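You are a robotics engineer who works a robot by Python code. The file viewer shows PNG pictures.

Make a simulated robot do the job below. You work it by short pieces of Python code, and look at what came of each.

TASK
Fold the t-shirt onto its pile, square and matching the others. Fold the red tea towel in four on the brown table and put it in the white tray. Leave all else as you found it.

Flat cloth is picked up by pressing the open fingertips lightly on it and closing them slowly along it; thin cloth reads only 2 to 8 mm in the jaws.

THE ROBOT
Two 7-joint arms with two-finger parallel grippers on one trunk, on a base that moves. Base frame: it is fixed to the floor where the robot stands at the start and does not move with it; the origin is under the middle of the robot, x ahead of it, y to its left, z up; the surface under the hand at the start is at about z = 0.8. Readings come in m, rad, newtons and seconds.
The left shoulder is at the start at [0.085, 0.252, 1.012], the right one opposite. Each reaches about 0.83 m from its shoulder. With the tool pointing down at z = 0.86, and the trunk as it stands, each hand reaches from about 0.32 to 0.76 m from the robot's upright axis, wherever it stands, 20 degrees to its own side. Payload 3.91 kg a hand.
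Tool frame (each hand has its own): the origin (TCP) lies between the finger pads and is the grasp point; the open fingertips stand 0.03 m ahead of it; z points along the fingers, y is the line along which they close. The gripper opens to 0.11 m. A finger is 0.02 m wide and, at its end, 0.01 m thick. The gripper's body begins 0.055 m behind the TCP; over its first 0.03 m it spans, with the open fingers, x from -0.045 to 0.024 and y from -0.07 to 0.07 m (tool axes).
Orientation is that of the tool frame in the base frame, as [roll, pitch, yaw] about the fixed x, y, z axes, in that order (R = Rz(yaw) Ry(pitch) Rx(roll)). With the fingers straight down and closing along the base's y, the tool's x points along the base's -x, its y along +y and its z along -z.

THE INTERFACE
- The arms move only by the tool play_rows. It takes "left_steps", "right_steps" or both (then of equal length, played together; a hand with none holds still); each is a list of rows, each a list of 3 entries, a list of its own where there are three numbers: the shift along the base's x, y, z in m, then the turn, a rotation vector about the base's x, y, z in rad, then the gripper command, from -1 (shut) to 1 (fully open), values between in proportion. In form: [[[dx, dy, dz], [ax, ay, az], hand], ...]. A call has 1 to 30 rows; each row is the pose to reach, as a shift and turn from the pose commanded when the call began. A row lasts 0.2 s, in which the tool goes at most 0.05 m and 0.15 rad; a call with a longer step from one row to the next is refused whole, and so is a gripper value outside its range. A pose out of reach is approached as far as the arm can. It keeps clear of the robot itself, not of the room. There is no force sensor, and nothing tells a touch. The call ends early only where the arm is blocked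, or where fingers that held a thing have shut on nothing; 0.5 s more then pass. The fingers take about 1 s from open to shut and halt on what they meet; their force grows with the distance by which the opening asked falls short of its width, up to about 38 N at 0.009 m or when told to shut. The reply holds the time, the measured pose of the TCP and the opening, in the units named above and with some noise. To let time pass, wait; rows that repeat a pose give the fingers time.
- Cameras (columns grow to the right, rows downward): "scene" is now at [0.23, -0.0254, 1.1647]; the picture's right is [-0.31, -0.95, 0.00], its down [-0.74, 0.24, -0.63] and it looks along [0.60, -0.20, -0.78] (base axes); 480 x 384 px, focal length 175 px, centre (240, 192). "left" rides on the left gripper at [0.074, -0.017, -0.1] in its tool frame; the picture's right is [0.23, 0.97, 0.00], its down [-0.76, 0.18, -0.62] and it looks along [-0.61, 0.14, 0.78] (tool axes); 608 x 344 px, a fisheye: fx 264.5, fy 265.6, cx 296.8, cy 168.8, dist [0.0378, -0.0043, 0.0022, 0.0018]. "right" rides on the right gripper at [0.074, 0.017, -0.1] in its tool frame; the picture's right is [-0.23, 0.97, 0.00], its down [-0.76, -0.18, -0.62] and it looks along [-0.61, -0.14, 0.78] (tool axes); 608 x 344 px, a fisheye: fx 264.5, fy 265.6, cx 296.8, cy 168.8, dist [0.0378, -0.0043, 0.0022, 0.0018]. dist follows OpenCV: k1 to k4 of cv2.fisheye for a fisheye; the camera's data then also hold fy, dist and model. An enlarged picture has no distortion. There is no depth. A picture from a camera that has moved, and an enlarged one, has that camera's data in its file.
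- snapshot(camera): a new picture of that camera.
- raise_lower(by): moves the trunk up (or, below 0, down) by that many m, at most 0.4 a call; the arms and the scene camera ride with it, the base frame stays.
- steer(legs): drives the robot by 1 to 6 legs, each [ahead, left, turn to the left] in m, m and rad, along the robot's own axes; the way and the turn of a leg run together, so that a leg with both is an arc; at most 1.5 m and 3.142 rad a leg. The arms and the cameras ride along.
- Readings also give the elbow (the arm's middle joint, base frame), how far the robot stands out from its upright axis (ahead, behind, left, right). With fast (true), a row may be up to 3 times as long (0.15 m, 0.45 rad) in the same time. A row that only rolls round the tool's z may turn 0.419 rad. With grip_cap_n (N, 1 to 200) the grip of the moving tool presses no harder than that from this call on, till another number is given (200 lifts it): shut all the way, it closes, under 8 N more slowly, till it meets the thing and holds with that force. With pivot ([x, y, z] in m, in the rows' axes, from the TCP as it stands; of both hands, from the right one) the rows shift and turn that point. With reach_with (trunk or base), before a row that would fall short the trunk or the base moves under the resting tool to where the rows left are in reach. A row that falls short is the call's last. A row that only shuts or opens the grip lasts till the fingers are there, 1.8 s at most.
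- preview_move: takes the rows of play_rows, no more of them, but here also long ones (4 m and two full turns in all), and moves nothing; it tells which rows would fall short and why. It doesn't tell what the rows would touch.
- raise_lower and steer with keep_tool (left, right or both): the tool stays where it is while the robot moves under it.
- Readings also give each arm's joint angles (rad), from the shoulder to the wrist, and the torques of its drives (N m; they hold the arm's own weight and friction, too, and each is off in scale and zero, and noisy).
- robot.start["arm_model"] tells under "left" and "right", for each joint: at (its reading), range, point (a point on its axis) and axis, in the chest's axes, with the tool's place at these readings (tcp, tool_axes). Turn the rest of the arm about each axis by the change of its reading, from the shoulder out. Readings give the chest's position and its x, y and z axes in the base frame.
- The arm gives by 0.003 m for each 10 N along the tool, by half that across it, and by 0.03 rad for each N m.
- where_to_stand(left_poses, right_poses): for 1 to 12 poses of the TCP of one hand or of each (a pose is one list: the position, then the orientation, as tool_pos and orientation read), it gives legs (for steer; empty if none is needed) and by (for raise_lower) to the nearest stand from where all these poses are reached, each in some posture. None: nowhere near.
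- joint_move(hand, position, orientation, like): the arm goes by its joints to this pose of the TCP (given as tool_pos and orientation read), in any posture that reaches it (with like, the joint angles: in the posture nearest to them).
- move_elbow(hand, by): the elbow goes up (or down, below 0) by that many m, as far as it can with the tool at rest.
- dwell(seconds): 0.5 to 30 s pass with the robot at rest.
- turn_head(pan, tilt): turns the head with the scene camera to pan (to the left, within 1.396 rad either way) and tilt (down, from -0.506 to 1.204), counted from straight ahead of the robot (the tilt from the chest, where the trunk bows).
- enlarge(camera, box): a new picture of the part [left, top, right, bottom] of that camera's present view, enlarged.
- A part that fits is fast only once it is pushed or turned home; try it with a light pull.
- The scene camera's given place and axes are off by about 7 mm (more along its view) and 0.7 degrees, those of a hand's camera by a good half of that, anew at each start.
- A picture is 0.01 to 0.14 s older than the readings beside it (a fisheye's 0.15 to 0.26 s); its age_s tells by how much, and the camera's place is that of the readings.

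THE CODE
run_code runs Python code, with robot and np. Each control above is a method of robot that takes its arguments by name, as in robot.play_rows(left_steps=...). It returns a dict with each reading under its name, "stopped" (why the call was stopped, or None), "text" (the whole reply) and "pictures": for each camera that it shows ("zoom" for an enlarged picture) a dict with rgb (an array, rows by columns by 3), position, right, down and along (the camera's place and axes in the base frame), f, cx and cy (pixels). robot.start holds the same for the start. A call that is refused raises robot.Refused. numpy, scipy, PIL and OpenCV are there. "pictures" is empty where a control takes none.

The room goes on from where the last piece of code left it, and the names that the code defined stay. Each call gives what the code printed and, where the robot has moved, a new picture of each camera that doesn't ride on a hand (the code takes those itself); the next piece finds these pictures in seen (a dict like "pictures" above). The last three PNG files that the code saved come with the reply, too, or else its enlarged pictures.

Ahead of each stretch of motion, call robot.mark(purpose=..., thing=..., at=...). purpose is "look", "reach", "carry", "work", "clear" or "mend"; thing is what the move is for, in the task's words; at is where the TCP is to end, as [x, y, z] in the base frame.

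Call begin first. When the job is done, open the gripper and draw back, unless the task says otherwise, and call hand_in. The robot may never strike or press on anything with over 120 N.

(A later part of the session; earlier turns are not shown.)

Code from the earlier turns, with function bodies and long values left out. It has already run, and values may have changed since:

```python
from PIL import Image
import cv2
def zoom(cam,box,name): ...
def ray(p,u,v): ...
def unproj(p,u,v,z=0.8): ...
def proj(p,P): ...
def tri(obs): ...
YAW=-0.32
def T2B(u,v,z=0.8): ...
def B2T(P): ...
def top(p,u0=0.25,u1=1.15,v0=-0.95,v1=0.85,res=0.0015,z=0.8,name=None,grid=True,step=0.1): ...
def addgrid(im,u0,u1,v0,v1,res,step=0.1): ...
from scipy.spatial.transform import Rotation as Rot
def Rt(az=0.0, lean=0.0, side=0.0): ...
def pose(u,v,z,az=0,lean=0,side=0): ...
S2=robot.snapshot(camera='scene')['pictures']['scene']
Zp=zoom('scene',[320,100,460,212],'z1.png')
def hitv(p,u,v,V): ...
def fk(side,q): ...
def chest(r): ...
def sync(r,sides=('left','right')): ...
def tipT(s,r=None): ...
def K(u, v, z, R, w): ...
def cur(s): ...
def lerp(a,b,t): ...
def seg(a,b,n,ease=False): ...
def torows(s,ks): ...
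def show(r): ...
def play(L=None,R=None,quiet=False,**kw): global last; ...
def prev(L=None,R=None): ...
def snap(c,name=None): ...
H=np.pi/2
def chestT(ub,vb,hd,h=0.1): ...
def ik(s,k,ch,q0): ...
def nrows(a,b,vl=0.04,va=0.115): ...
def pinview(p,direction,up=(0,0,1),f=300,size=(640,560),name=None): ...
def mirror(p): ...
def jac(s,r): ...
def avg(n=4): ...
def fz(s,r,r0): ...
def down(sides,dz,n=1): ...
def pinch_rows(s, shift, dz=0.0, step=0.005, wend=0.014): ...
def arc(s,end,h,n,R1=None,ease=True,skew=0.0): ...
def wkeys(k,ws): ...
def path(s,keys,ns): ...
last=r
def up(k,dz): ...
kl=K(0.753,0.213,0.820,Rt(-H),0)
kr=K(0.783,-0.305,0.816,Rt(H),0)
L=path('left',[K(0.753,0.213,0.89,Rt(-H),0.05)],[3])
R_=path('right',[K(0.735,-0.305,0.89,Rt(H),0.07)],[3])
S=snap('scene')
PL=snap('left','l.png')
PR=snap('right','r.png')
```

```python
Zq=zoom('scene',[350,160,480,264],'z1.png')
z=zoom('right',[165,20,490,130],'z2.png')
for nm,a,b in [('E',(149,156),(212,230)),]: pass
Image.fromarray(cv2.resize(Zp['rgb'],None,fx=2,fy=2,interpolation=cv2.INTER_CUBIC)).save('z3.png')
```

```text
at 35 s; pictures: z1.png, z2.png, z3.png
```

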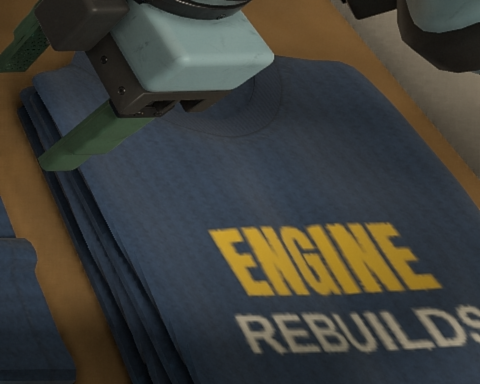

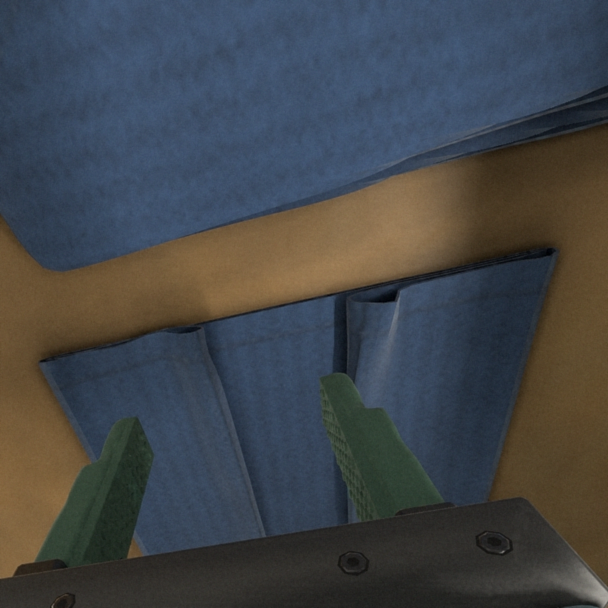

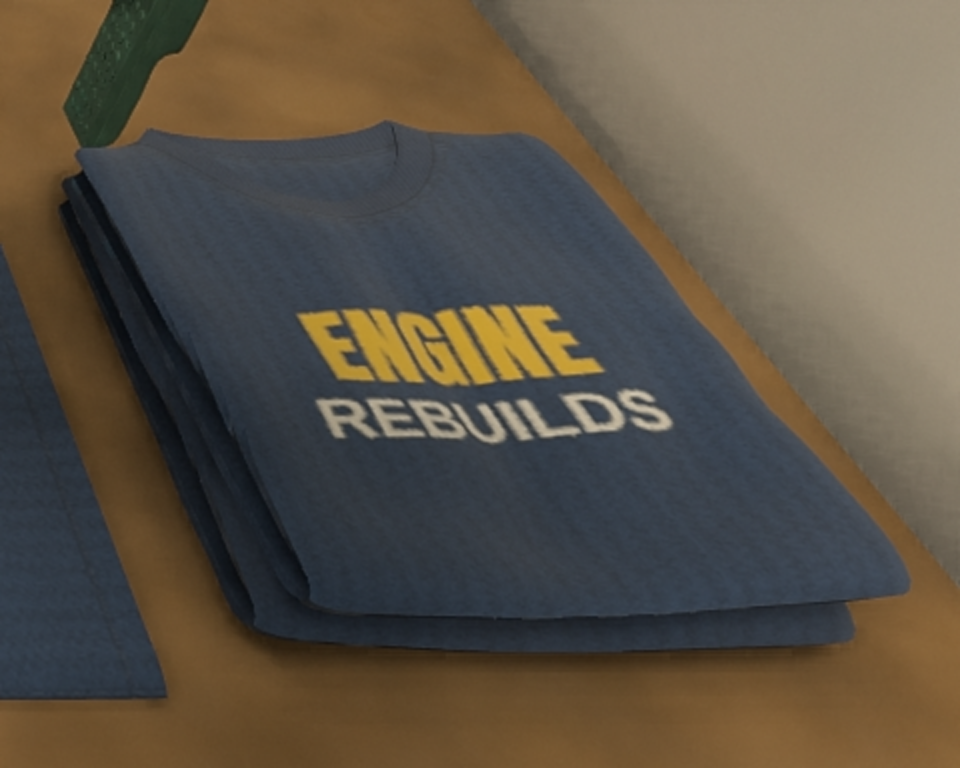

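```python
for nm,a,b in [('E',(149,156.5),(209,229)),('Eright',(277,153),(391,223)),('Ebot',(302,186),(441,289)),('R',(157.5,200),(235,314)),('FL',(39,76),(34,79)),('FR',(266,68),(335,61))]:
    X,e=tri([(Zp,*a),(Zq,*b)]); print(nm,B2T(X),e)
print('check table pt',B2T(tri([(S2,133,160),(S,97,242)])[0]))
print('hem by R cam',B2T(unproj(z,[40,555],[362,249],0.808)))
qL=last['left_joint angles']; qR=last['right_joint angles']
def test(ub,vb,hd,kl,kr,h=0.1):
    o=[]
    for s,k,q in(('left',kl,qL),('right',kr,qR)):
        qq,ep,er,el=ik(s,k,chestT(ub,vb,hd,h),q); print('  ',s,np.round(qq,2),round(ep,3),round(er,3),'elbow',np.round(el,2))
print('hem'); test(0.24,-0.2,-0.3,K(0.825,-0.305,0.805,Rt(0,0.0),0),K(0.59,-0.305,0.805,Rt(0,0),0))
print('top'); test(0.24,-0.2,-0.3,K(0.825,-0.1,1.05,Rt(0,0.3),0),K(0.59,-0.1,1.05,Rt(0,0.3),0))
print('collar'); test(0.24,0.22,-0.3,K(0.825,0.3,0.815,Rt(0,0.0),0),K(0.59,0.3,0.815,Rt(0,0),0))
```

```text
E [ 0.6665 -0.442   0.8263] [np.float64(0.001), np.float64(0.001)]
Eright [ 0.6702 -0.5755  0.8263] [np.float64(0.0004), np.float64(0.0004)]
Ebot [ 0.6217 -0.5745  0.8279] [np.float64(0.0005), np.float64(0.0005)]
R [ 0.6066 -0.4275  0.8259] [np.float64(0.0014), np.float64(0.0014)]
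FL [ 0.7988 -0.3668  0.8268] [np.float64(0.0009), np.float64(0.0009)]
FR [ 0.8261 -0.6482  0.8145] [np.float64(0.0017), np.float64(0.0017)]
check table pt [0.6289 0.3705 0.8001]
hem by R cam [[ 0.844  -0.3186  0.808 ]
 [ 0.5715 -0.3141  0.808 ]]
hem
   left [ 1.7   0.22 -1.17  1.24  1.11 -1.72  1.21] 0.0 0.0 elbow [ 0.69 -0.03  0.99]
   right [ 1.67  0.24 -1.43  1.99  1.21 -1.77  1.39] 0.0 0.0 elbow [ 0.51 -0.6   0.98]
top
   left [ 2.05  0.81 -1.04  1.88  1.39 -1.99  1.26] 0.0 0.0 elbow [0.68 0.16 1.11]
   right [ 2.47 -0.36 -1.34  1.6   1.63 -1.69  1.68] 0.0 0.0 elbow [ 0.54 -0.41  1.22]
collar
   left [ 1.6   0.74 -1.1   1.69  1.24 -1.73  1.14] 0.0 0.0 elbow [0.67 0.56 1.  ]
   right [ 1.68 -0.31 -1.49  1.55  1.18 -1.76  1.51] 0.0 0.0 elbow [ 0.54 -0.    0.99]
at 35 s; pictures: none, as the robot has not moved
```

```python
print(Rt(0,0,0.15)[:,2], B2T(Rt(0,0,0.15)[:,2]))
for ub,vb,hd in [(0.26,-0.06,-0.45),(0.28,-0.06,-0.3),(0.26,-0.08,-0.2)]:
    print('== stand',ub,vb,hd)
    print('hem'); test(ub,vb,hd,K(0.825,-0.305,0.805,Rt(0,0.0,0.12),0),K(0.595,-0.305,0.805,Rt(0,0,0.12),0))
    print('top'); test(ub,vb,hd,K(0.825,-0.115,1.0,Rt(0,0.15),0),K(0.595,-0.115,1.0,Rt(0,0.15),0))
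    print('collar'); test(ub,vb+0.24,hd,K(0.825,0.335,0.81,Rt(0,0.0,-0.18),0),K(0.595,0.335,0.81,Rt(0,0,-0.18),0))
```

```text
[ 0.047   0.1419 -0.9888] [ 0.      0.1494 -0.9888]
== stand 0.26 -0.06 -0.45
hem
   left [ 1.82 -0.07 -1.28  0.77  1.13 -1.71  1.24] 0.0 0.0 elbow [ 0.7  -0.05  1.03]
   right [ 1.72  0.55 -1.42  2.03  1.34 -1.56  1.  ] 0.0 0.0 elbow [ 0.4  -0.57  1.  ]
top
   left [ 1.99  0.62 -1.1   1.77  1.41 -1.99  1.52] 0.0 0.0 elbow [0.77 0.17 1.09]
   right [ 2.33 -0.03 -1.41  1.91  1.71 -1.62  1.52] 0.0 0.0 elbow [ 0.52 -0.42  1.19]
collar
   left [ 1.56  1.37 -1.23  1.99  1.5  -1.3   1.05] 0.0 0.0 elbow [0.65 0.63 1.07]
   right [ 1.64 -0.38 -1.57  1.6   1.11 -1.59  1.48] 0.07 0.332 elbow [ 0.52 -0.06  0.98]
== stand 0.28 -0.06 -0.3
hem
   left [ 1.92 -0.38 -1.55  0.41  1.38 -1.57  1.1 ] 0.001 0.005 elbow [ 0.66 -0.07  1.06]
   right [ 1.68  0.78 -1.4   2.24  1.32 -1.54  1.13] 0.0 0.0 elbow [ 0.44 -0.6   1.01]
top
   left [ 2.    0.39 -1.12  1.67  1.37 -1.99  1.48] 0.0 0.0 elbow [0.76 0.16 1.09]
   right [ 2.39  0.11 -1.44  2.09  1.77 -1.58  1.7 ] 0.0 0.0 elbow [ 0.57 -0.42  1.21]
collar
   left [ 1.52  1.12 -1.12  1.94  1.41 -1.44  1.06] 0.0 0.0 elbow [0.65 0.63 1.03]
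   right [ 1.69 -0.38 -1.57  1.57  1.19 -1.68  1.62] 0.045 0.214 elbow [ 0.58 -0.02  0.99]
== stand 0.26 -0.08 -0.2
hem
   left [ 1.93 -0.38 -1.57  0.48  1.39 -1.51  1.07] 0.015 0.07 elbow [ 0.64 -0.05  1.06]
   right [ 1.66  0.83 -1.4   2.26  1.31 -1.53  1.2 ] 0.0 0.0 elbow [ 0.46 -0.61  1.01]
top
   left [ 1.99  0.29 -1.1   1.52  1.29 -1.98  1.32] 0.0 0.0 elbow [0.71 0.15 1.09]
   right [ 2.38  0.15 -1.44  2.07  1.76 -1.6   1.74] 0.0 0.0 elbow [ 0.59 -0.42  1.21]
collar
   left [ 1.55  0.95 -1.09  1.76  1.39 -1.51  0.93] 0.0 0.0 elbow [0.62 0.6  1.01]
   right [ 1.75 -0.38 -1.57  1.47  1.25 -1.65  1.64] 0.039 0.187 elbow [ 0.58 -0.01  1.01]
at 35 s; pictures: none, as the robot has not moved
```

```python
def standT(r=None):
    r=r or last; x,y,h=r['robot x, y, heading']; t=B2T([x,y,0]); return (t[0],t[1],h-YAW)
def virt(k,st,now=None):
    now=now or standT()
    Rz=Rot.from_euler('z',now[2]-st[2]).as_matrix()
    return dict(tip=T2B(now[0],now[1],0)+Rz@(k['tip']-T2B(st[0],st[1],0)),R=Rz@k['R'],w=k['w'])
def vprev(items):
    prev([virt(a,st) for st,a,b in items],[virt(b,st) for st,a,b in items])
def pair(v,z,side=0,lean=0,w=0.04): return K(0.825,v,z,Rt(0,lean,side),w),K(0.595,v,z,Rt(0,lean,side),w)
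for st1,vb2 in [((0.26,-0.08,-0.45),0.28),((0.26,-0.12,-0.25),0.26),((0.24,-0.14,-0.3),0.26),((0.26,-0.16,-0.15),0.24)]:
    st2=(st1[0],vb2,st1[2]); print('==',st1,st2)
    vprev([(st1,*pair(-0.305,0.9)),(st1,*pair(-0.305,0.805,0.12)),(st1,*pair(-0.19,0.95,0,0.1)),(st2,*pair(0.3,0.82,0,0)),(st2,*pair(0.335,0.81,-0.18,0))])
    test(*st1,*pair(-0.305,0.805,0.12)); test(*st2,*pair(0.335,0.81,-0.18))
```

```text
== (0.26, -0.08, -0.45) (0.26, 0.28, -0.45)
right hand would fall short: row 5 (row 5: the arm would meet the robot's body; short by 0.04 m and 0.175 rad; no clear posture reaches the last pose from here; it does with the base 0.0 m ahead and 0.1 to the left; it does with the tool turned by [0.524, 0.07, 0.0] rad about the base axes; with reach_with the robot looks for a place from which the rows are in reach)
   left [ 1.79  0.02 -1.25  0.92  1.11 -1.74  1.28] 0.0 0.0 elbow [ 0.71 -0.04  1.02]
   right [ 1.71  0.49 -1.42  2.03  1.32 -1.58  1.04] 0.0 0.0 elbow [ 0.42 -0.58  1.  ]
   left [ 1.5   1.06 -1.08  1.94  1.36 -1.46  1.24] 0.0 0.0 elbow [0.7  0.66 1.02]
   right [ 1.71 -0.38 -1.57  1.56  1.19 -1.8   1.46] 0.019 0.087 elbow [0.53 0.04 1.  ]
== (0.26, -0.12, -0.25) (0.26, 0.26, -0.25)
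right hand would fall short: row 5 (row 5: the arm would meet the robot's body; short by 0.014 m and 0.07 rad; no clear posture reaches the last pose from here; it does with the base 0.071 m ahead and 0.071 to the left; it does with the tool turned by [0.192, 0.175, -0.035] rad about the base axes; with reach_with the robot looks for a place from which the rows are in reach)
   left [ 1.83 -0.21 -1.32  0.69  1.13 -1.68  1.12] 0.0 0.0 elbow [ 0.67 -0.07  1.03]
   right [ 1.65  0.63 -1.39  2.21  1.28 -1.59  1.27] 0.0 0.0 elbow [ 0.48 -0.61  0.99]
   left [ 1.54  0.76 -1.07  1.75  1.29 -1.58  1.12] 0.0 0.0 elbow [0.66 0.63 0.98]
   right [ 1.7  -0.35 -1.54  1.52  1.2  -1.89  1.59] 0.0 0.0 elbow [0.57 0.07 0.99]
== (0.24, -0.14, -0.3) (0.24, 0.26, -0.3)
right hand would fall short: row 5 (row 5: the arm would meet the robot's body; short by 0.025 m and 0.122 rad; no clear posture reaches the last pose from here; it does with the base 0.071 m ahead and 0.071 to the left; it does with the tool turned by [0.262, 0.0, 0.0] rad about the base axes; with reach_with the robot looks for a place from which the rows are in reach)
   left [ 1.81 -0.06 -1.28  0.83  1.12 -1.71  1.14] 0.0 0.0 elbow [ 0.67 -0.06  1.03]
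   right [ 1.67  0.49 -1.4   2.07  1.28 -1.61  1.23] 0.0 0.0 elbow [ 0.47 -0.61  0.99]
   left [ 1.55  0.82 -1.07  1.72  1.32 -1.55  1.09] 0.0 0.0 elbow [0.66 0.63 0.99]
   right [ 1.76 -0.38 -1.57  1.44  1.25 -1.81  1.51] 0.005 0.024 elbow [0.55 0.06 1.01]
== (0.26, -0.16, -0.15) (0.26, 0.24, -0.15)
right hand would fall short: row 5 (row 5: the arm would meet the robot's body; short by 0.008 m and 0.035 rad; the last pose is in reach with the trunk moved by 0.05 m; with reach_with the robot looks for a place from which the rows are in reach)
   left [ 1.83 -0.24 -1.33  0.72  1.12 -1.69  1.08] 0.0 0.0 elbow [ 0.66 -0.07  1.03]
   right [ 1.61  0.63 -1.37  2.27  1.24 -1.63  1.42] 0.0 0.0 elbow [ 0.52 -0.63  0.98]
   left [ 1.58  0.65 -1.08  1.66  1.28 -1.6   1.03] 0.0 0.0 elbow [0.64 0.62 0.98]
   right [ 1.7  -0.31 -1.52  1.53  1.22 -1.89  1.66] 0.0 0.0 elbow [0.59 0.07 0.99]
at 35 s; pictures: scene
```

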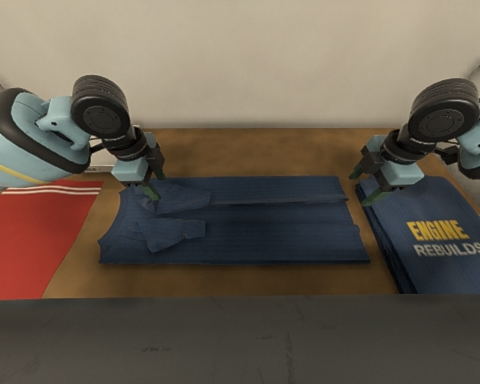

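```python
def pair(v,z,side=0,lean=0,w=0.04): return K(0.82,v,z,Rt(0,lean,side),w),K(0.597,v,z,Rt(0,lean,side),w)
for st1,vb2 in [((0.25,-0.15,-0.2),0.28),((0.23,-0.15,-0.2),0.28),((0.25,-0.17,-0.1),0.26),((0.25,-0.13,-0.25),0.30)]:
    st2=(st1[0],vb2,st1[2]); print('==',st1,st2); D=vb2-st1[1]
    vprev([(st1,*pair(-0.305,0.9)),(st1,*pair(-0.305,0.805,0.12)),(st1,*pair(-0.21,0.92,0,0.0)),(st2,*pair(0.3,0.82,-0.1,0)),(st2,*pair(0.335,0.81,-0.18,0))])
    test(*st1,*pair(-0.305,0.805,0.12)); test(*st2,*pair(0.335,0.81,-0.18))
```

```text
== (0.25, -0.15, -0.2) (0.25, 0.28, -0.2)
every row is in reach
   left [ 1.82 -0.19 -1.31  0.75  1.12 -1.69  1.1 ] 0.0 0.0 elbow [ 0.66 -0.07  1.03]
   right [ 1.64  0.59 -1.38  2.19  1.26 -1.61  1.34] 0.0 0.0 elbow [ 0.5  -0.62  0.99]
   left [ 1.57  0.62 -1.08  1.65  1.25 -1.61  1.1 ] 0.0 0.0 elbow [0.65 0.63 0.98]
   right [ 1.71 -0.25 -1.52  1.6   1.21 -1.9   1.61] 0.0 0.0 elbow [0.58 0.07 0.99]
== (0.23, -0.15, -0.2) (0.23, 0.28, -0.2)
every row is in reach
   left [ 1.87 -0.26 -1.34  0.54  1.15 -1.64  0.99] 0.0 0.0 elbow [ 0.63 -0.09  1.04]
   right [ 1.66  0.57 -1.38  2.12  1.28 -1.6   1.29] 0.0 0.0 elbow [ 0.48 -0.62  0.99]
   left [ 1.6   0.59 -1.08  1.56  1.26 -1.6   1.04] 0.0 0.0 elbow [0.64 0.62 0.98]
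   right [ 1.73 -0.25 -1.52  1.53  1.22 -1.87  1.55] 0.0 0.0 elbow [0.56 0.07 1.  ]
== (0.25, -0.17, -0.1) (0.25, 0.26, -0.1)
every row is in reach
   left [ 1.85 -0.32 -1.35  0.59  1.14 -1.65  0.99] 0.0 0.0 elbow [ 0.63 -0.09  1.04]
   right [ 1.61  0.65 -1.36  2.26  1.24 -1.62  1.44] 0.0 0.0 elbow [ 0.53 -0.63  0.98]
   left [ 1.61  0.51 -1.1   1.55  1.25 -1.61  1.01] 0.0 0.0 elbow [0.63 0.62 0.98]
   right [ 1.71 -0.2  -1.51  1.62  1.23 -1.9   1.68] 0.0 0.0 elbow [0.6  0.07 0.99]
== (0.25, -0.13, -0.25) (0.25, 0.3, -0.25)
every row is in reach
   left [ 1.83 -0.18 -1.31  0.73  1.12 -1.69  1.12] 0.0 0.0 elbow [ 0.66 -0.07  1.03]
   right [ 1.66  0.59 -1.39  2.16  1.28 -1.6   1.26] 0.0 0.0 elbow [ 0.48 -0.61  0.99]
   left [ 1.56  0.65 -1.07  1.68  1.25 -1.61  1.15] 0.0 0.0 elbow [0.67 0.64 0.98]
   right [ 1.71 -0.24 -1.52  1.62  1.21 -1.9   1.57] 0.0 0.0 elbow [0.57 0.07 0.99]
at 35 s; pictures: scene
```

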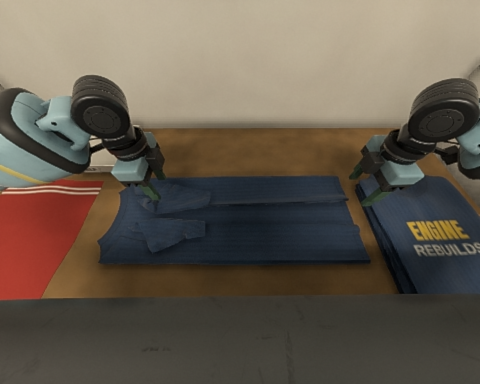

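```python
def legto(st):
    now=standT(); th=st[2]-now[2]; d=np.array([st[0]-now[0],st[1]-now[1]]); c,s=np.cos(now[2]),np.sin(now[2]); d=np.array([c*d[0]+s*d[1],-s*d[0]+c*d[1]])
    if abs(th)>1e-4:
        a,b=np.sin(th)/th,(1-np.cos(th))/th; d=np.linalg.solve(np.array([[a,-b],[b,a]]),d)
    return [float(d[0]),float(d[1]),float(th)]
def goto(st,**kw):
    global last
    r=robot.steer(legs=[legto(st)],**kw); last=r; sync(r); show(r); return r
def both(kl,kr,**kw):
    n=max(nrows(cur('left'),kl),nrows(cur('right'),kr))
    return play(seg(cur('left'),kl,n,True),seg(cur('right'),kr,n,True),**kw)
ST1=(0.25,-0.14,-0.22)
robot.mark(purpose='reach',thing='t-shirt',at=list(T2B(0.597,-0.305,0.835)))
kl,kr=pair(-0.295,0.875,0.1,0,0.05)
r=both(virt(kl,ST1),virt(kr,ST1))
print(legto(ST1))
```

```text
t 38.9 stopped None base [0.2868 0.0003] -0.008 out [0.64, 0.3, 0.31, 0.46] chestz 1.1138
  left tip [ 0.8769 -0.0319  0.8756] err [ 0.2441 -0.5899  0.5547] w 0.05 elb [0.6868 0.1844 1.0671] 
     q [1.95, -0.101, -1.326, 0.902, 1.267, -1.78, 1.189] tq [20.25, -0.6, 5.15, 2.12, -0.15, 0.01, 0.02]
  right tip [ 0.6587 -0.078   0.876 ] err [0.1057 0.1671 0.9547] w 0.0508 elb [ 0.652  -0.4065  1.0631] 
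     q [1.936, 0.555, -1.449, 2.204, 1.51, -1.581, 1.419] tq [16.12, 1.0, 7.56, 0.25, 0.16, 0.03, 0.62]
[-0.020594420774875586, -0.14385979925924078, -0.212]
at 39 s; pictures: scene
```

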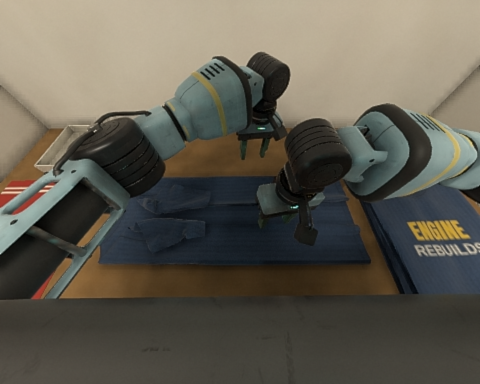

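```python
r=goto(ST1)
PL=snap('left','l.png'); PR=snap('right','r.png')
```

```text
t 40.9 stopped None base [ 0.2507 -0.1461] -0.219 out [0.64, 0.3, 0.31, 0.46] chestz 1.1137
  left tip [ 0.8201 -0.2961  0.8753] err [0. 0. 0.] w 0.05 elb [ 0.6796 -0.0444  1.067 ] 
     q [1.95, -0.099, -1.326, 0.906, 1.265, -1.778, 1.189] tq [20.22, -0.93, 5.4, 2.2, 0.02, 0.03, 0.02]
  right tip [ 0.5966 -0.2963  0.8757] err [0. 0. 0.] w 0.0508 elb [ 0.5215 -0.6164  1.0628] 
     q [1.936, 0.555, -1.449, 2.206, 1.51, -1.58, 1.417] tq [15.92, 0.9, 7.7, -0.46, 0.27, 0.03, 0.56]
at 41 s; pictures: scene, l.png, r.png
```

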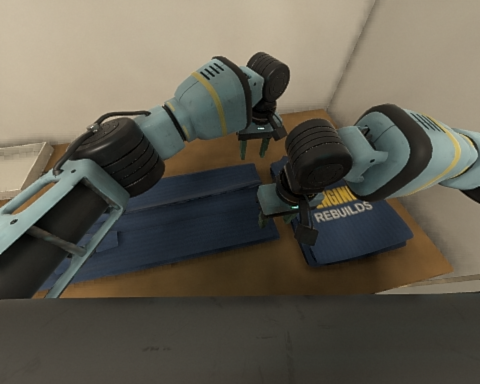

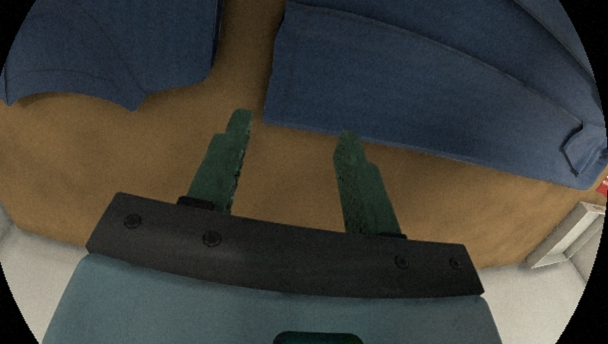

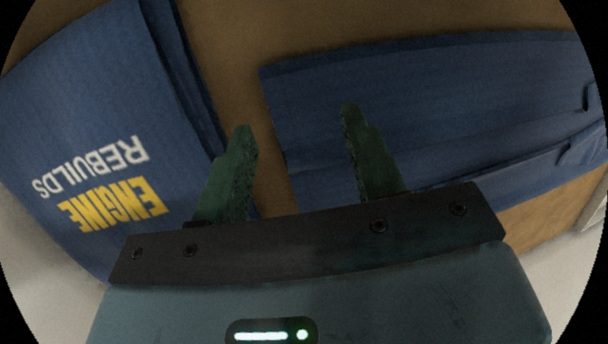

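```python
print('L corner',B2T(unproj(PL,[263,272,400],[122,65,143],0.811)),'pile',B2T(unproj(PL,[207,137,8],[79,110,105],0.826)))
print('R corner',B2T(unproj(PR,[258,280,400],[68,145,40],0.809)),'pile',B2T(unproj(PR,[176,215],[10,115],0.807)))
for nm,a,b in [('E',(149,156.5),(169,209)),('R',(157.5,200),(149,159))]:
    X,e=tri([(Zp,*a),(PR,*b)]); print(nm,B2T(X),e)
ZL=zoom('left',[0,0,300,170],'z1.png')
top(PL,u0=0.6,u1=0.95,v0=-0.7,v1=-0.2,res=0.0007,z=0.826,name='t1.png',step=0.05);
top(PR,u0=0.4,u1=0.85,v0=-0.7,v1=-0.2,res=0.0007,z=0.828,name='t2.png',step=0.05);
```

```text
L corner [[ 0.8544 -0.3104  0.811 ]
 [ 0.8053 -0.312   0.811 ]
 [ 0.8524 -0.179   0.811 ]] pile [[ 0.8176 -0.3564  0.826 ]
 [ 0.8486 -0.4115  0.826 ]
 [ 0.8533 -0.5579  0.826 ]]
R corner [[ 0.5737 -0.3134  0.809 ]
 [ 0.6449 -0.315   0.809 ]
 [ 0.5758 -0.1998  0.809 ]] pile [[ 0.5123 -0.3579  0.807 ]
 [ 0.6016 -0.3596  0.807 ]]
E [ 0.6828 -0.453   0.8119] [np.float64(0.0026), np.float64(0.0026)]
R [ 0.6208 -0.4393  0.81  ] [np.float64(0.0017), np.float64(0.0017)]
at 41 s; pictures: z1.png, t1.png, t2.png
```

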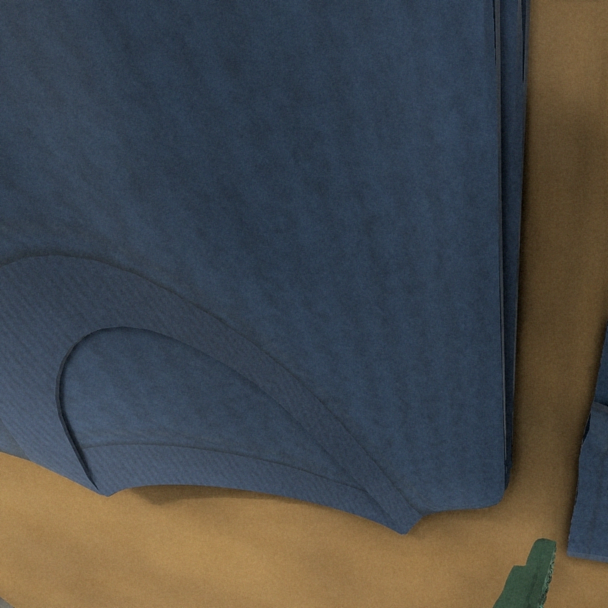

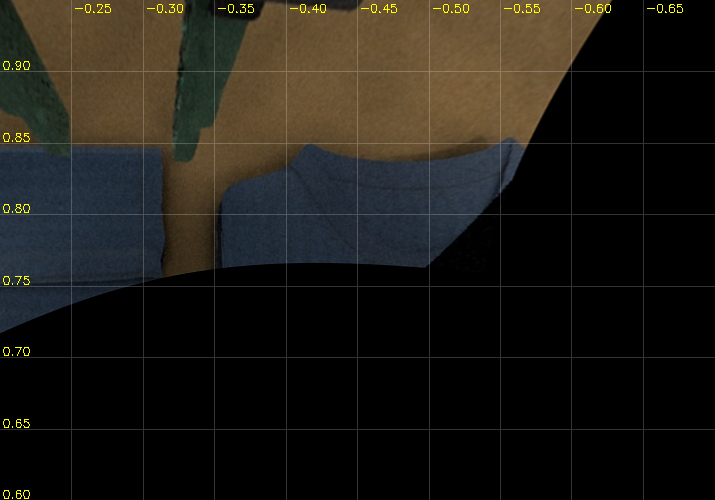

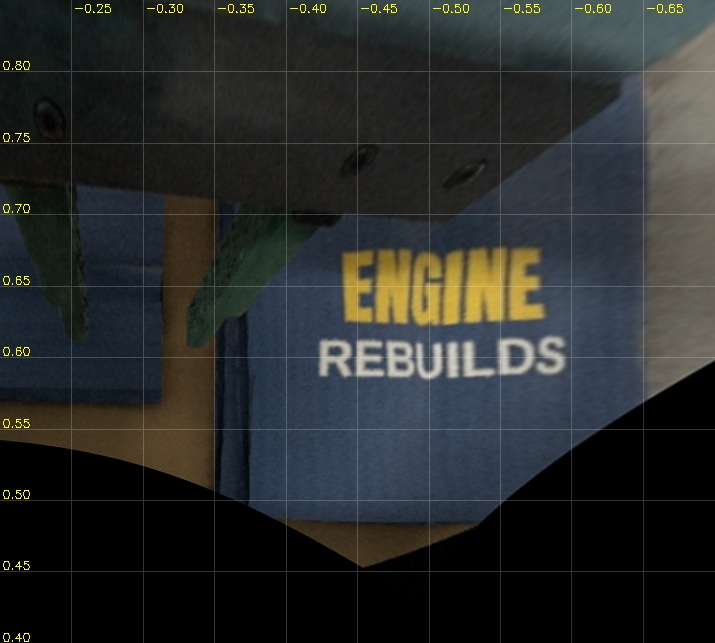

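```python
kl=K(0.829,-0.292,0.805,Rt(0,0,0.1),0.046); kr=K(0.598,-0.295,0.803,Rt(0,0,0.1),0.046)
L=path('left',[up(kl,0.016),kl],[3,3]); R_=path('right',[up(kr,0.016),kr],[3,3])
r=play(L,R_)
z=zoom('right',[220,60,400,200],'z3.png'); z=zoom('left',[200,60,380,200],'z2.png')
```

```text
t 42.9 stopped None base [ 0.2506 -0.1465] -0.219 out [0.65, 0.3, 0.31, 0.46] chestz 1.1138
  left tip [ 0.8289 -0.2925  0.8071] err [-0.0573 -0.5323  2.0548] w 0.0473 elb [ 0.6714 -0.0491  1.033 ] 
     q [1.848, -0.115, -1.363, 0.822, 1.192, -1.669, 1.129] tq [18.39, -2.1, 3.81, 1.64, 0.03, -0.04, -0.06]
  right tip [ 0.598  -0.2945  0.8049] err [-0.0063  0.4723  1.9487] w 0.0465 elb [ 0.5139 -0.6134  1.0221] 
     q [1.806, 0.552, -1.548, 2.164, 1.321, -1.503, 1.386] tq [14.46, 1.54, 5.8, 0.34, 0.07, -0.26, 0.66]
at 43 s; pictures: scene, z3.png, z2.png
```

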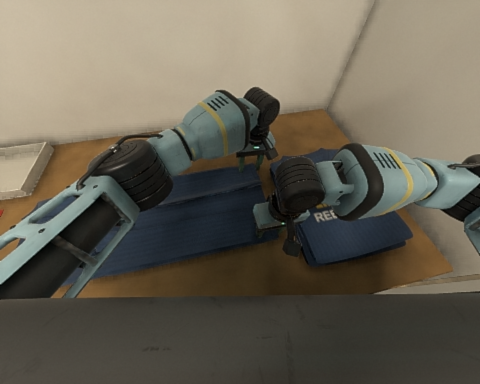

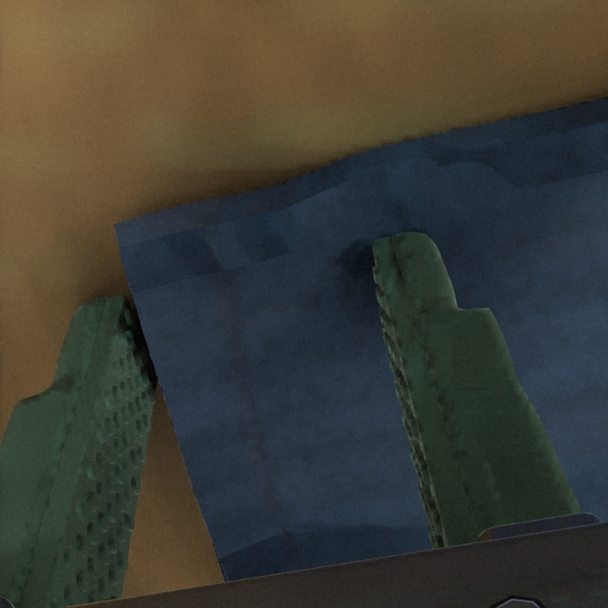

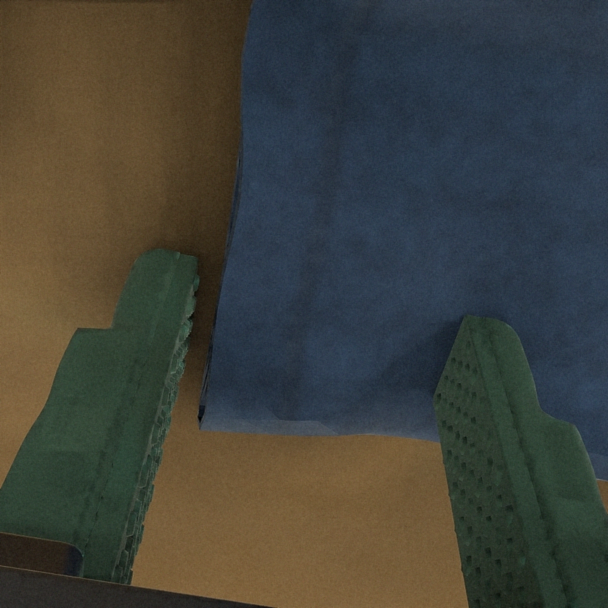

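```python
robot.mark(purpose='work',thing='t-shirt',at=list(T2B(0.598,0.30,0.85)))
r=play(pinch_rows('left',(0,1,-0.1),-0.0005),pinch_rows('right',(0,1,-0.1),-0.0005))
z=zoom('right',[220,60,400,200],'z3.png'); z=zoom('left',[200,60,380,200],'z2.png')
```

```text
t 44.8 stopped None base [ 0.2506 -0.1465] -0.219 out [0.64, 0.3, 0.31, 0.44] chestz 1.1139
  left tip [ 0.8274 -0.2757  0.8075] err [-1.6181 -3.6951  5.0345] w 0.0066 elb [ 0.6804 -0.0243  1.0271] 
     q [1.831, -0.037, -1.353, 0.944, 1.192, -1.684, 1.157] tq [15.07, 0.63, 2.86, 0.76, -0.1, -0.34, 0.01]
  right tip [ 0.5974 -0.2763  0.8051] err [-0.5752 -1.2804  4.6487] w 0.0084 elb [ 0.5245 -0.5975  1.0191] 
     q [1.801, 0.492, -1.546, 2.145, 1.314, -1.515, 1.424] tq [12.62, -0.11, 5.24, 0.71, 0.14, 0.56, 0.59]
at 46 s; pictures: scene, z3.png, z2.png
```

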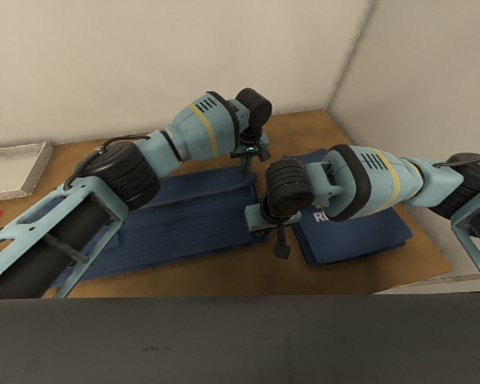

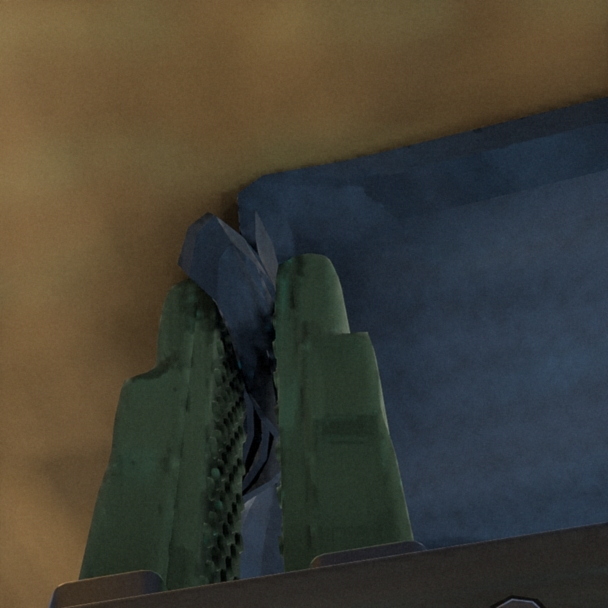

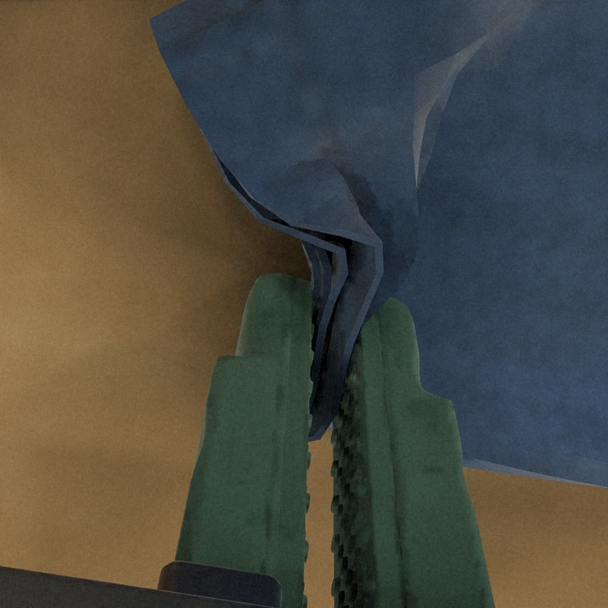

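```python
kl=K(0.831,-0.197,0.905,Rt(0,0,0),0); kr=K(0.596,-0.200,0.903,Rt(0,0,0),0)
def mid(s,k,f,fz):
    c=cur(s); m=lerp(c,k,f); m['tip'][2]=c['tip'][2]+(k['tip'][2]-c['tip'][2])*fz; return m
L=path('left',[mid('left',kl,0.25,0.45),kl],[3,4]); R_=path('right',[mid('right',kr,0.25,0.45),kr],[3,4])
r=play(L,R_)
z=zoom('scene',[140,110,380,300],'z1.png'); PL=snap('left','l.png'); PR=snap('right','r.png')
```

```text
t 48.0 stopped None base [ 0.2506 -0.1465] -0.219 out [0.63, 0.3, 0.39, 0.34] chestz 1.113
  left tip [ 0.8306 -0.1968  0.9044] err [-0.4167  0.2246 -0.5996] w 0.0042 elb [0.7056 0.0769 1.0579] 
     q [1.92, 0.274, -1.239, 1.347, 1.346, -1.813, 1.237] tq [20.26, 0.39, 7.13, 1.69, -0.16, 0.22, -0.02]
  right tip [ 0.5957 -0.2005  0.9032] err [-0.2923 -0.5358  0.2   ] w 0.008 elb [ 0.5835 -0.5052  1.08  ] 
     q [2.004, 0.173, -1.436, 2.028, 1.552, -1.716, 1.628] tq [15.78, 0.63, 8.21, -0.34, 0.36, 0.01, 0.61]
at 50 s; pictures: scene, z1.png, l.png, r.png
```

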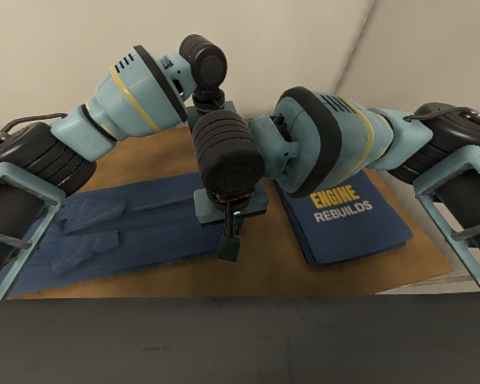

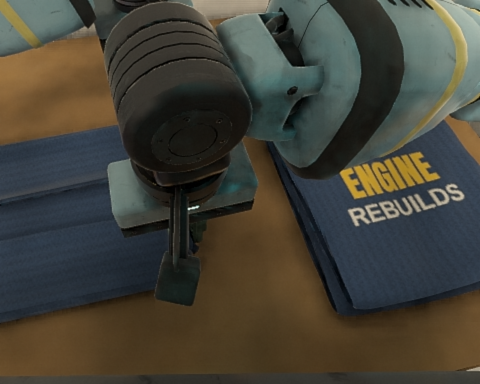

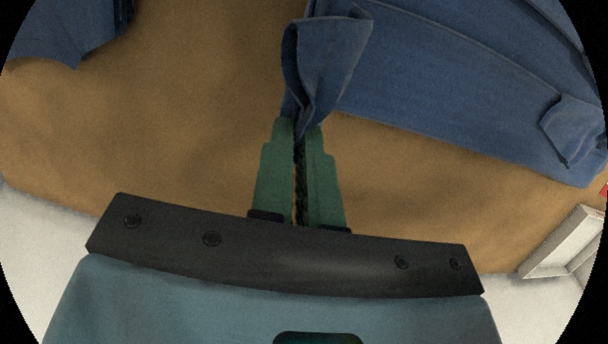

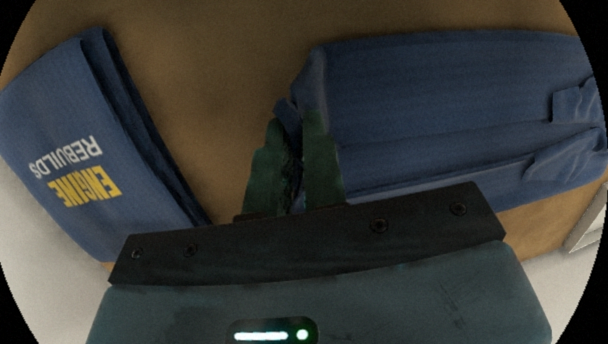

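```python
z=zoom('left',[230,0,410,170],'z2.png'); z=zoom('right',[230,30,410,200],'z3.png')
```

```text
at 55 s; pictures: z2.png, z3.png
```

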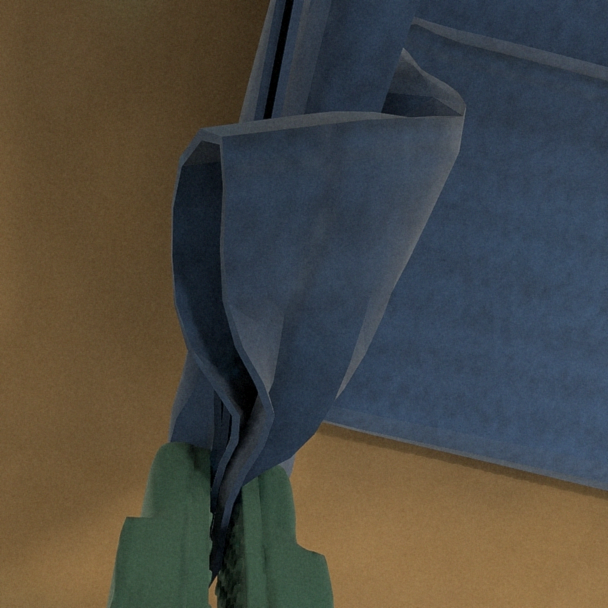

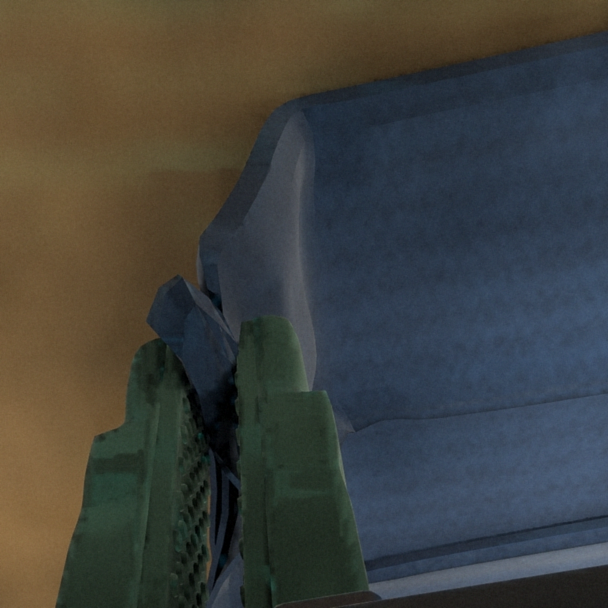

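```python
st=standT(); r=goto((st[0],st[1]+0.41,st[2]))
S=snap('scene'); top(S,u0=0.45,u1=1.0,v0=-0.3,v1=0.6,res=0.001,name='t1.png',step=0.05,z=0.806)
PL=snap('left','l.png'); PR=snap('right','r.png')
```

```text
t 62.8 stopped None base [0.2546 0.2671] -0.215 out [0.63, 0.3, 0.39, 0.34] chestz 1.113
  left tip [0.8311 0.2151 0.9049] err [0. 0. 0.] w 0.0042 elb [0.7053 0.4875 1.0591] 
     q [1.92, 0.274, -1.239, 1.346, 1.346, -1.815, 1.237] tq [20.81, -0.12, 7.0, 1.86, -0.21, 0.14, 0.03]
  right tip [0.5956 0.211  0.9031] err [0. 0. 0.] w 0.008 elb [ 0.5843 -0.0941  1.08  ] 
     q [2.004, 0.173, -1.436, 2.026, 1.552, -1.716, 1.627] tq [16.04, 0.56, 8.21, -0.47, 0.29, 0.08, 0.59]
at 63 s; pictures: scene, t1.png, l.png, r.png
```

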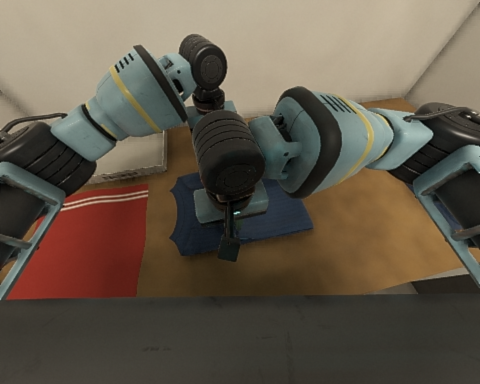

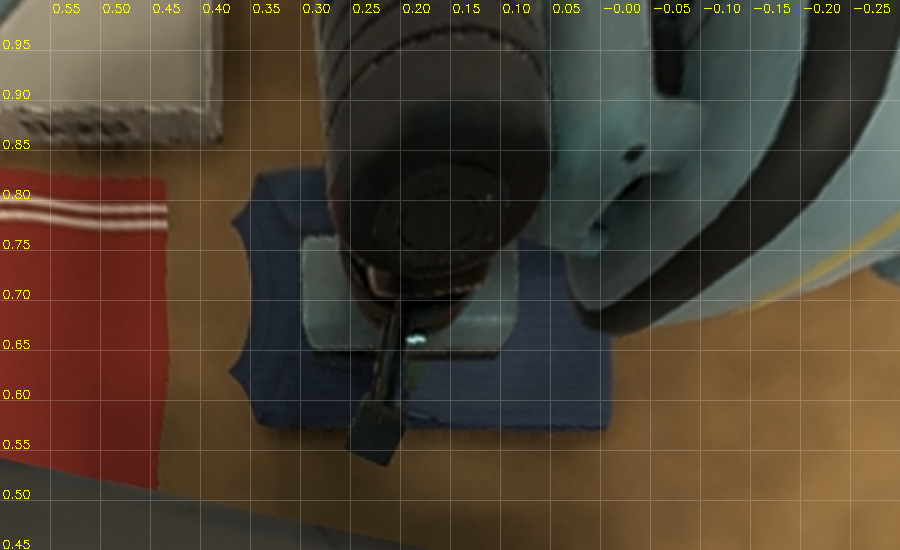

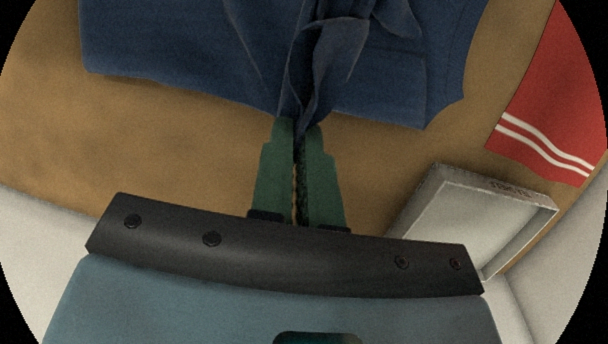

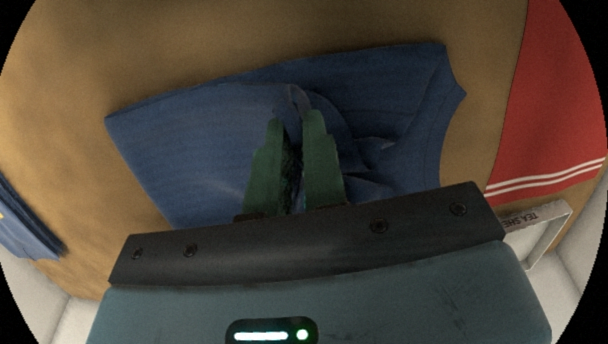

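```python
print('L fold',B2T(unproj(PL,[86,80],[70,5],0.814)),'sh',B2T(unproj(PL,[424,462,465],[129,98,60],0.809)))
print('R fold',B2T(unproj(PR,[104,165],[120,222],0.812)),'sh',B2T(unproj(PR,[445,467,440],[44,94,165],0.807)))
z=zoom('left',[200,0,480,170],'z2.png'); z=zoom('right',[200,20,480,220],'z3.png')
```

```text
L fold [[0.853  0.0036 0.814 ]
 [0.7876 0.0024 0.814 ]] sh [[0.851  0.3571 0.809 ]
 [0.8053 0.3827 0.809 ]
 [0.7687 0.3652 0.809 ]]
R fold [[ 0.5799 -0.0022  0.812 ]
 [ 0.746  -0.0153  0.812 ]] sh [[0.5884 0.3512 0.807 ]
 [0.6426 0.3792 0.807 ]
 [0.7308 0.3551 0.807 ]]
at 63 s; pictures: z2.png, z3.png
```

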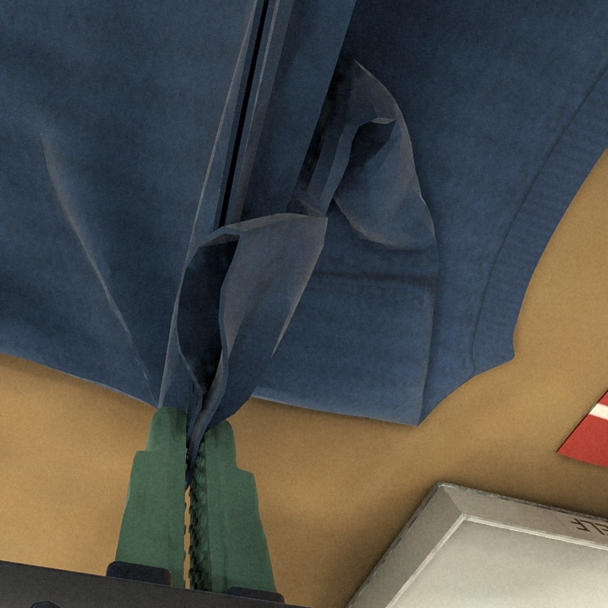

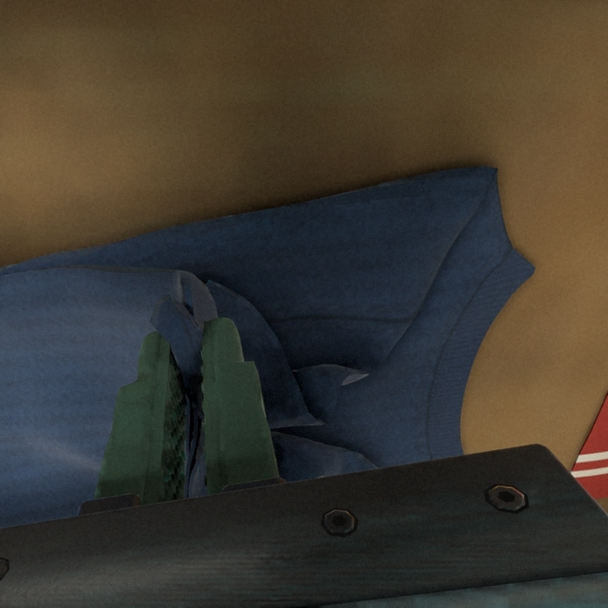

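```python
L=path('left',[K(0.833,0.25,0.862,Rt(0,0,-0.06),0),K(0.834,0.29,0.838,Rt(0,0,-0.14),0),K(0.834,0.316,0.826,Rt(0,0,-0.2),0)],[3,3,3])
R_=path('right',[K(0.599,0.245,0.86,Rt(0,0,-0.06),0),K(0.602,0.284,0.836,Rt(0,0,-0.14),0),K(0.604,0.309,0.824,Rt(0,0,-0.2),0)],[3,3,3])
prev(L+[K(0.826,0.35,0.806,Rt(0,0,-0.14),0.06)],R_+[K(0.614,0.345,0.805,Rt(0,0,-0.14),0.06)])
r=play(L,R_)
S=snap('scene'); top(S,u0=0.45,u1=1.0,v0=-0.3,v1=0.6,res=0.001,name='t1.png',step=0.05,z=0.806)
PL=snap('left','l.png'); PR=snap('right','r.png')
```

```text
every row is in reach
t 65.3 stopped None base [0.2547 0.2673] -0.215 out [0.6, 0.3, 0.51, 0.32] chestz 1.1122
  left tip [0.8339 0.3152 0.8266] err [-0.1498 -0.7646  0.5838] w 0.0042 elb [0.6709 0.6174 1.004 ] 
     q [1.686, 0.656, -1.171, 1.627, 1.353, -1.552, 1.107] tq [18.47, 2.24, 6.92, 1.82, -0.14, 0.14, 0.09]
  right tip [0.6045 0.3086 0.8245] err [ 0.4924 -0.3875  0.4721] w 0.008 elb [0.5932 0.0439 1.05  ] 
     q [1.927, -0.241, -1.632, 1.602, 1.429, -1.749, 1.637] tq [15.3, -1.26, 8.46, 0.37, 0.31, 0.01, 0.65]
at 66 s; pictures: scene, t1.png, l.png, r.png
```

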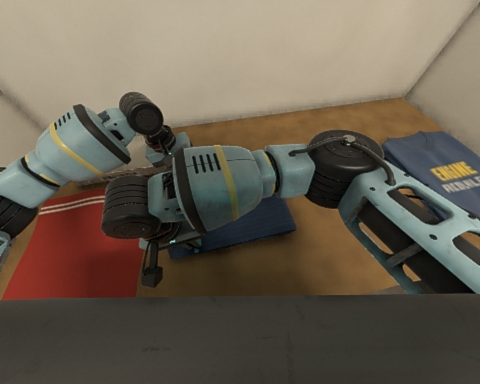

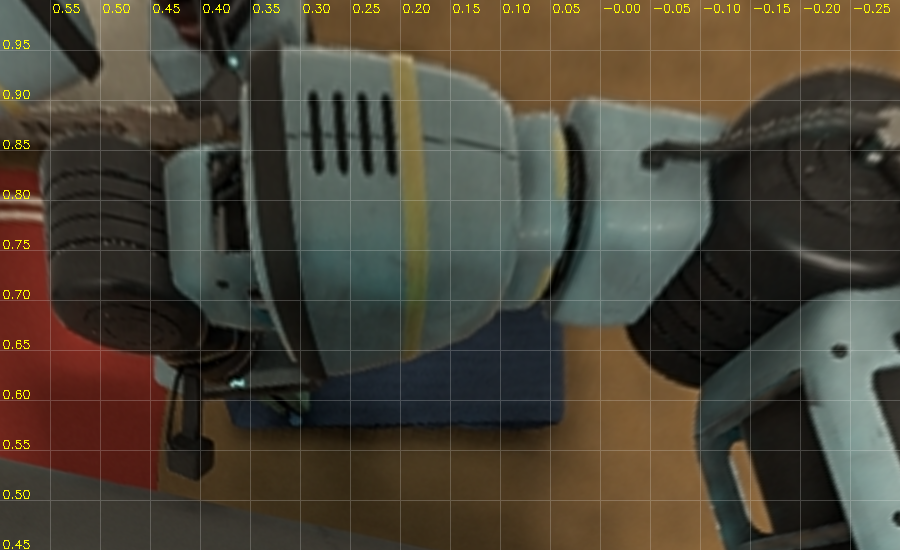

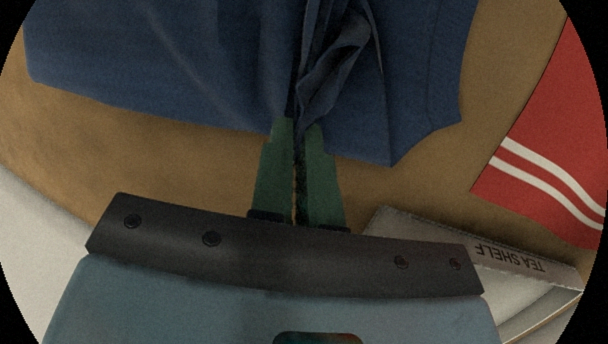

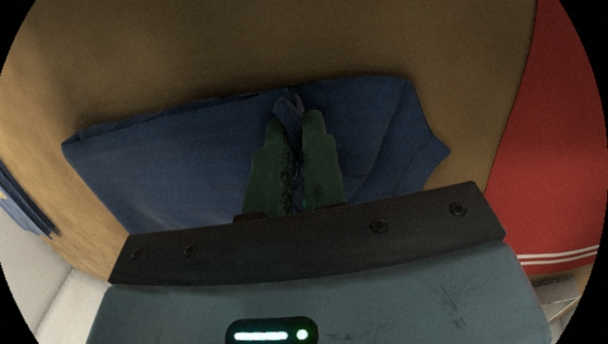

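```python
print('L fold',B2T(unproj(PL,[33,22],[80,30],0.812)),'sh',B2T(unproj(PL,[391,461,462],[167,121,70],0.809)))
print('R fold',B2T(unproj(PR,[62,125],[147,228],0.812)),'sh',B2T(unproj(PR,[410,450,424],[80,152,188],0.807)))
z=zoom('left',[220,0,480,200],'z2.png'); z=zoom('right',[220,50,480,220],'z3.png')
```

```text
L fold [[0.8622 0.0331 0.812 ]
 [0.8088 0.0285 0.812 ]] sh [[0.8485 0.3819 0.809 ]
 [0.8012 0.4097 0.809 ]
 [0.773  0.3948 0.809 ]]
R fold [[0.5894 0.024  0.812 ]
 [0.7317 0.0228 0.812 ]] sh [[0.5888 0.3759 0.807 ]
 [0.6408 0.4038 0.807 ]
 [0.6727 0.388  0.807 ]]
at 66 s; pictures: z2.png, z3.png
```

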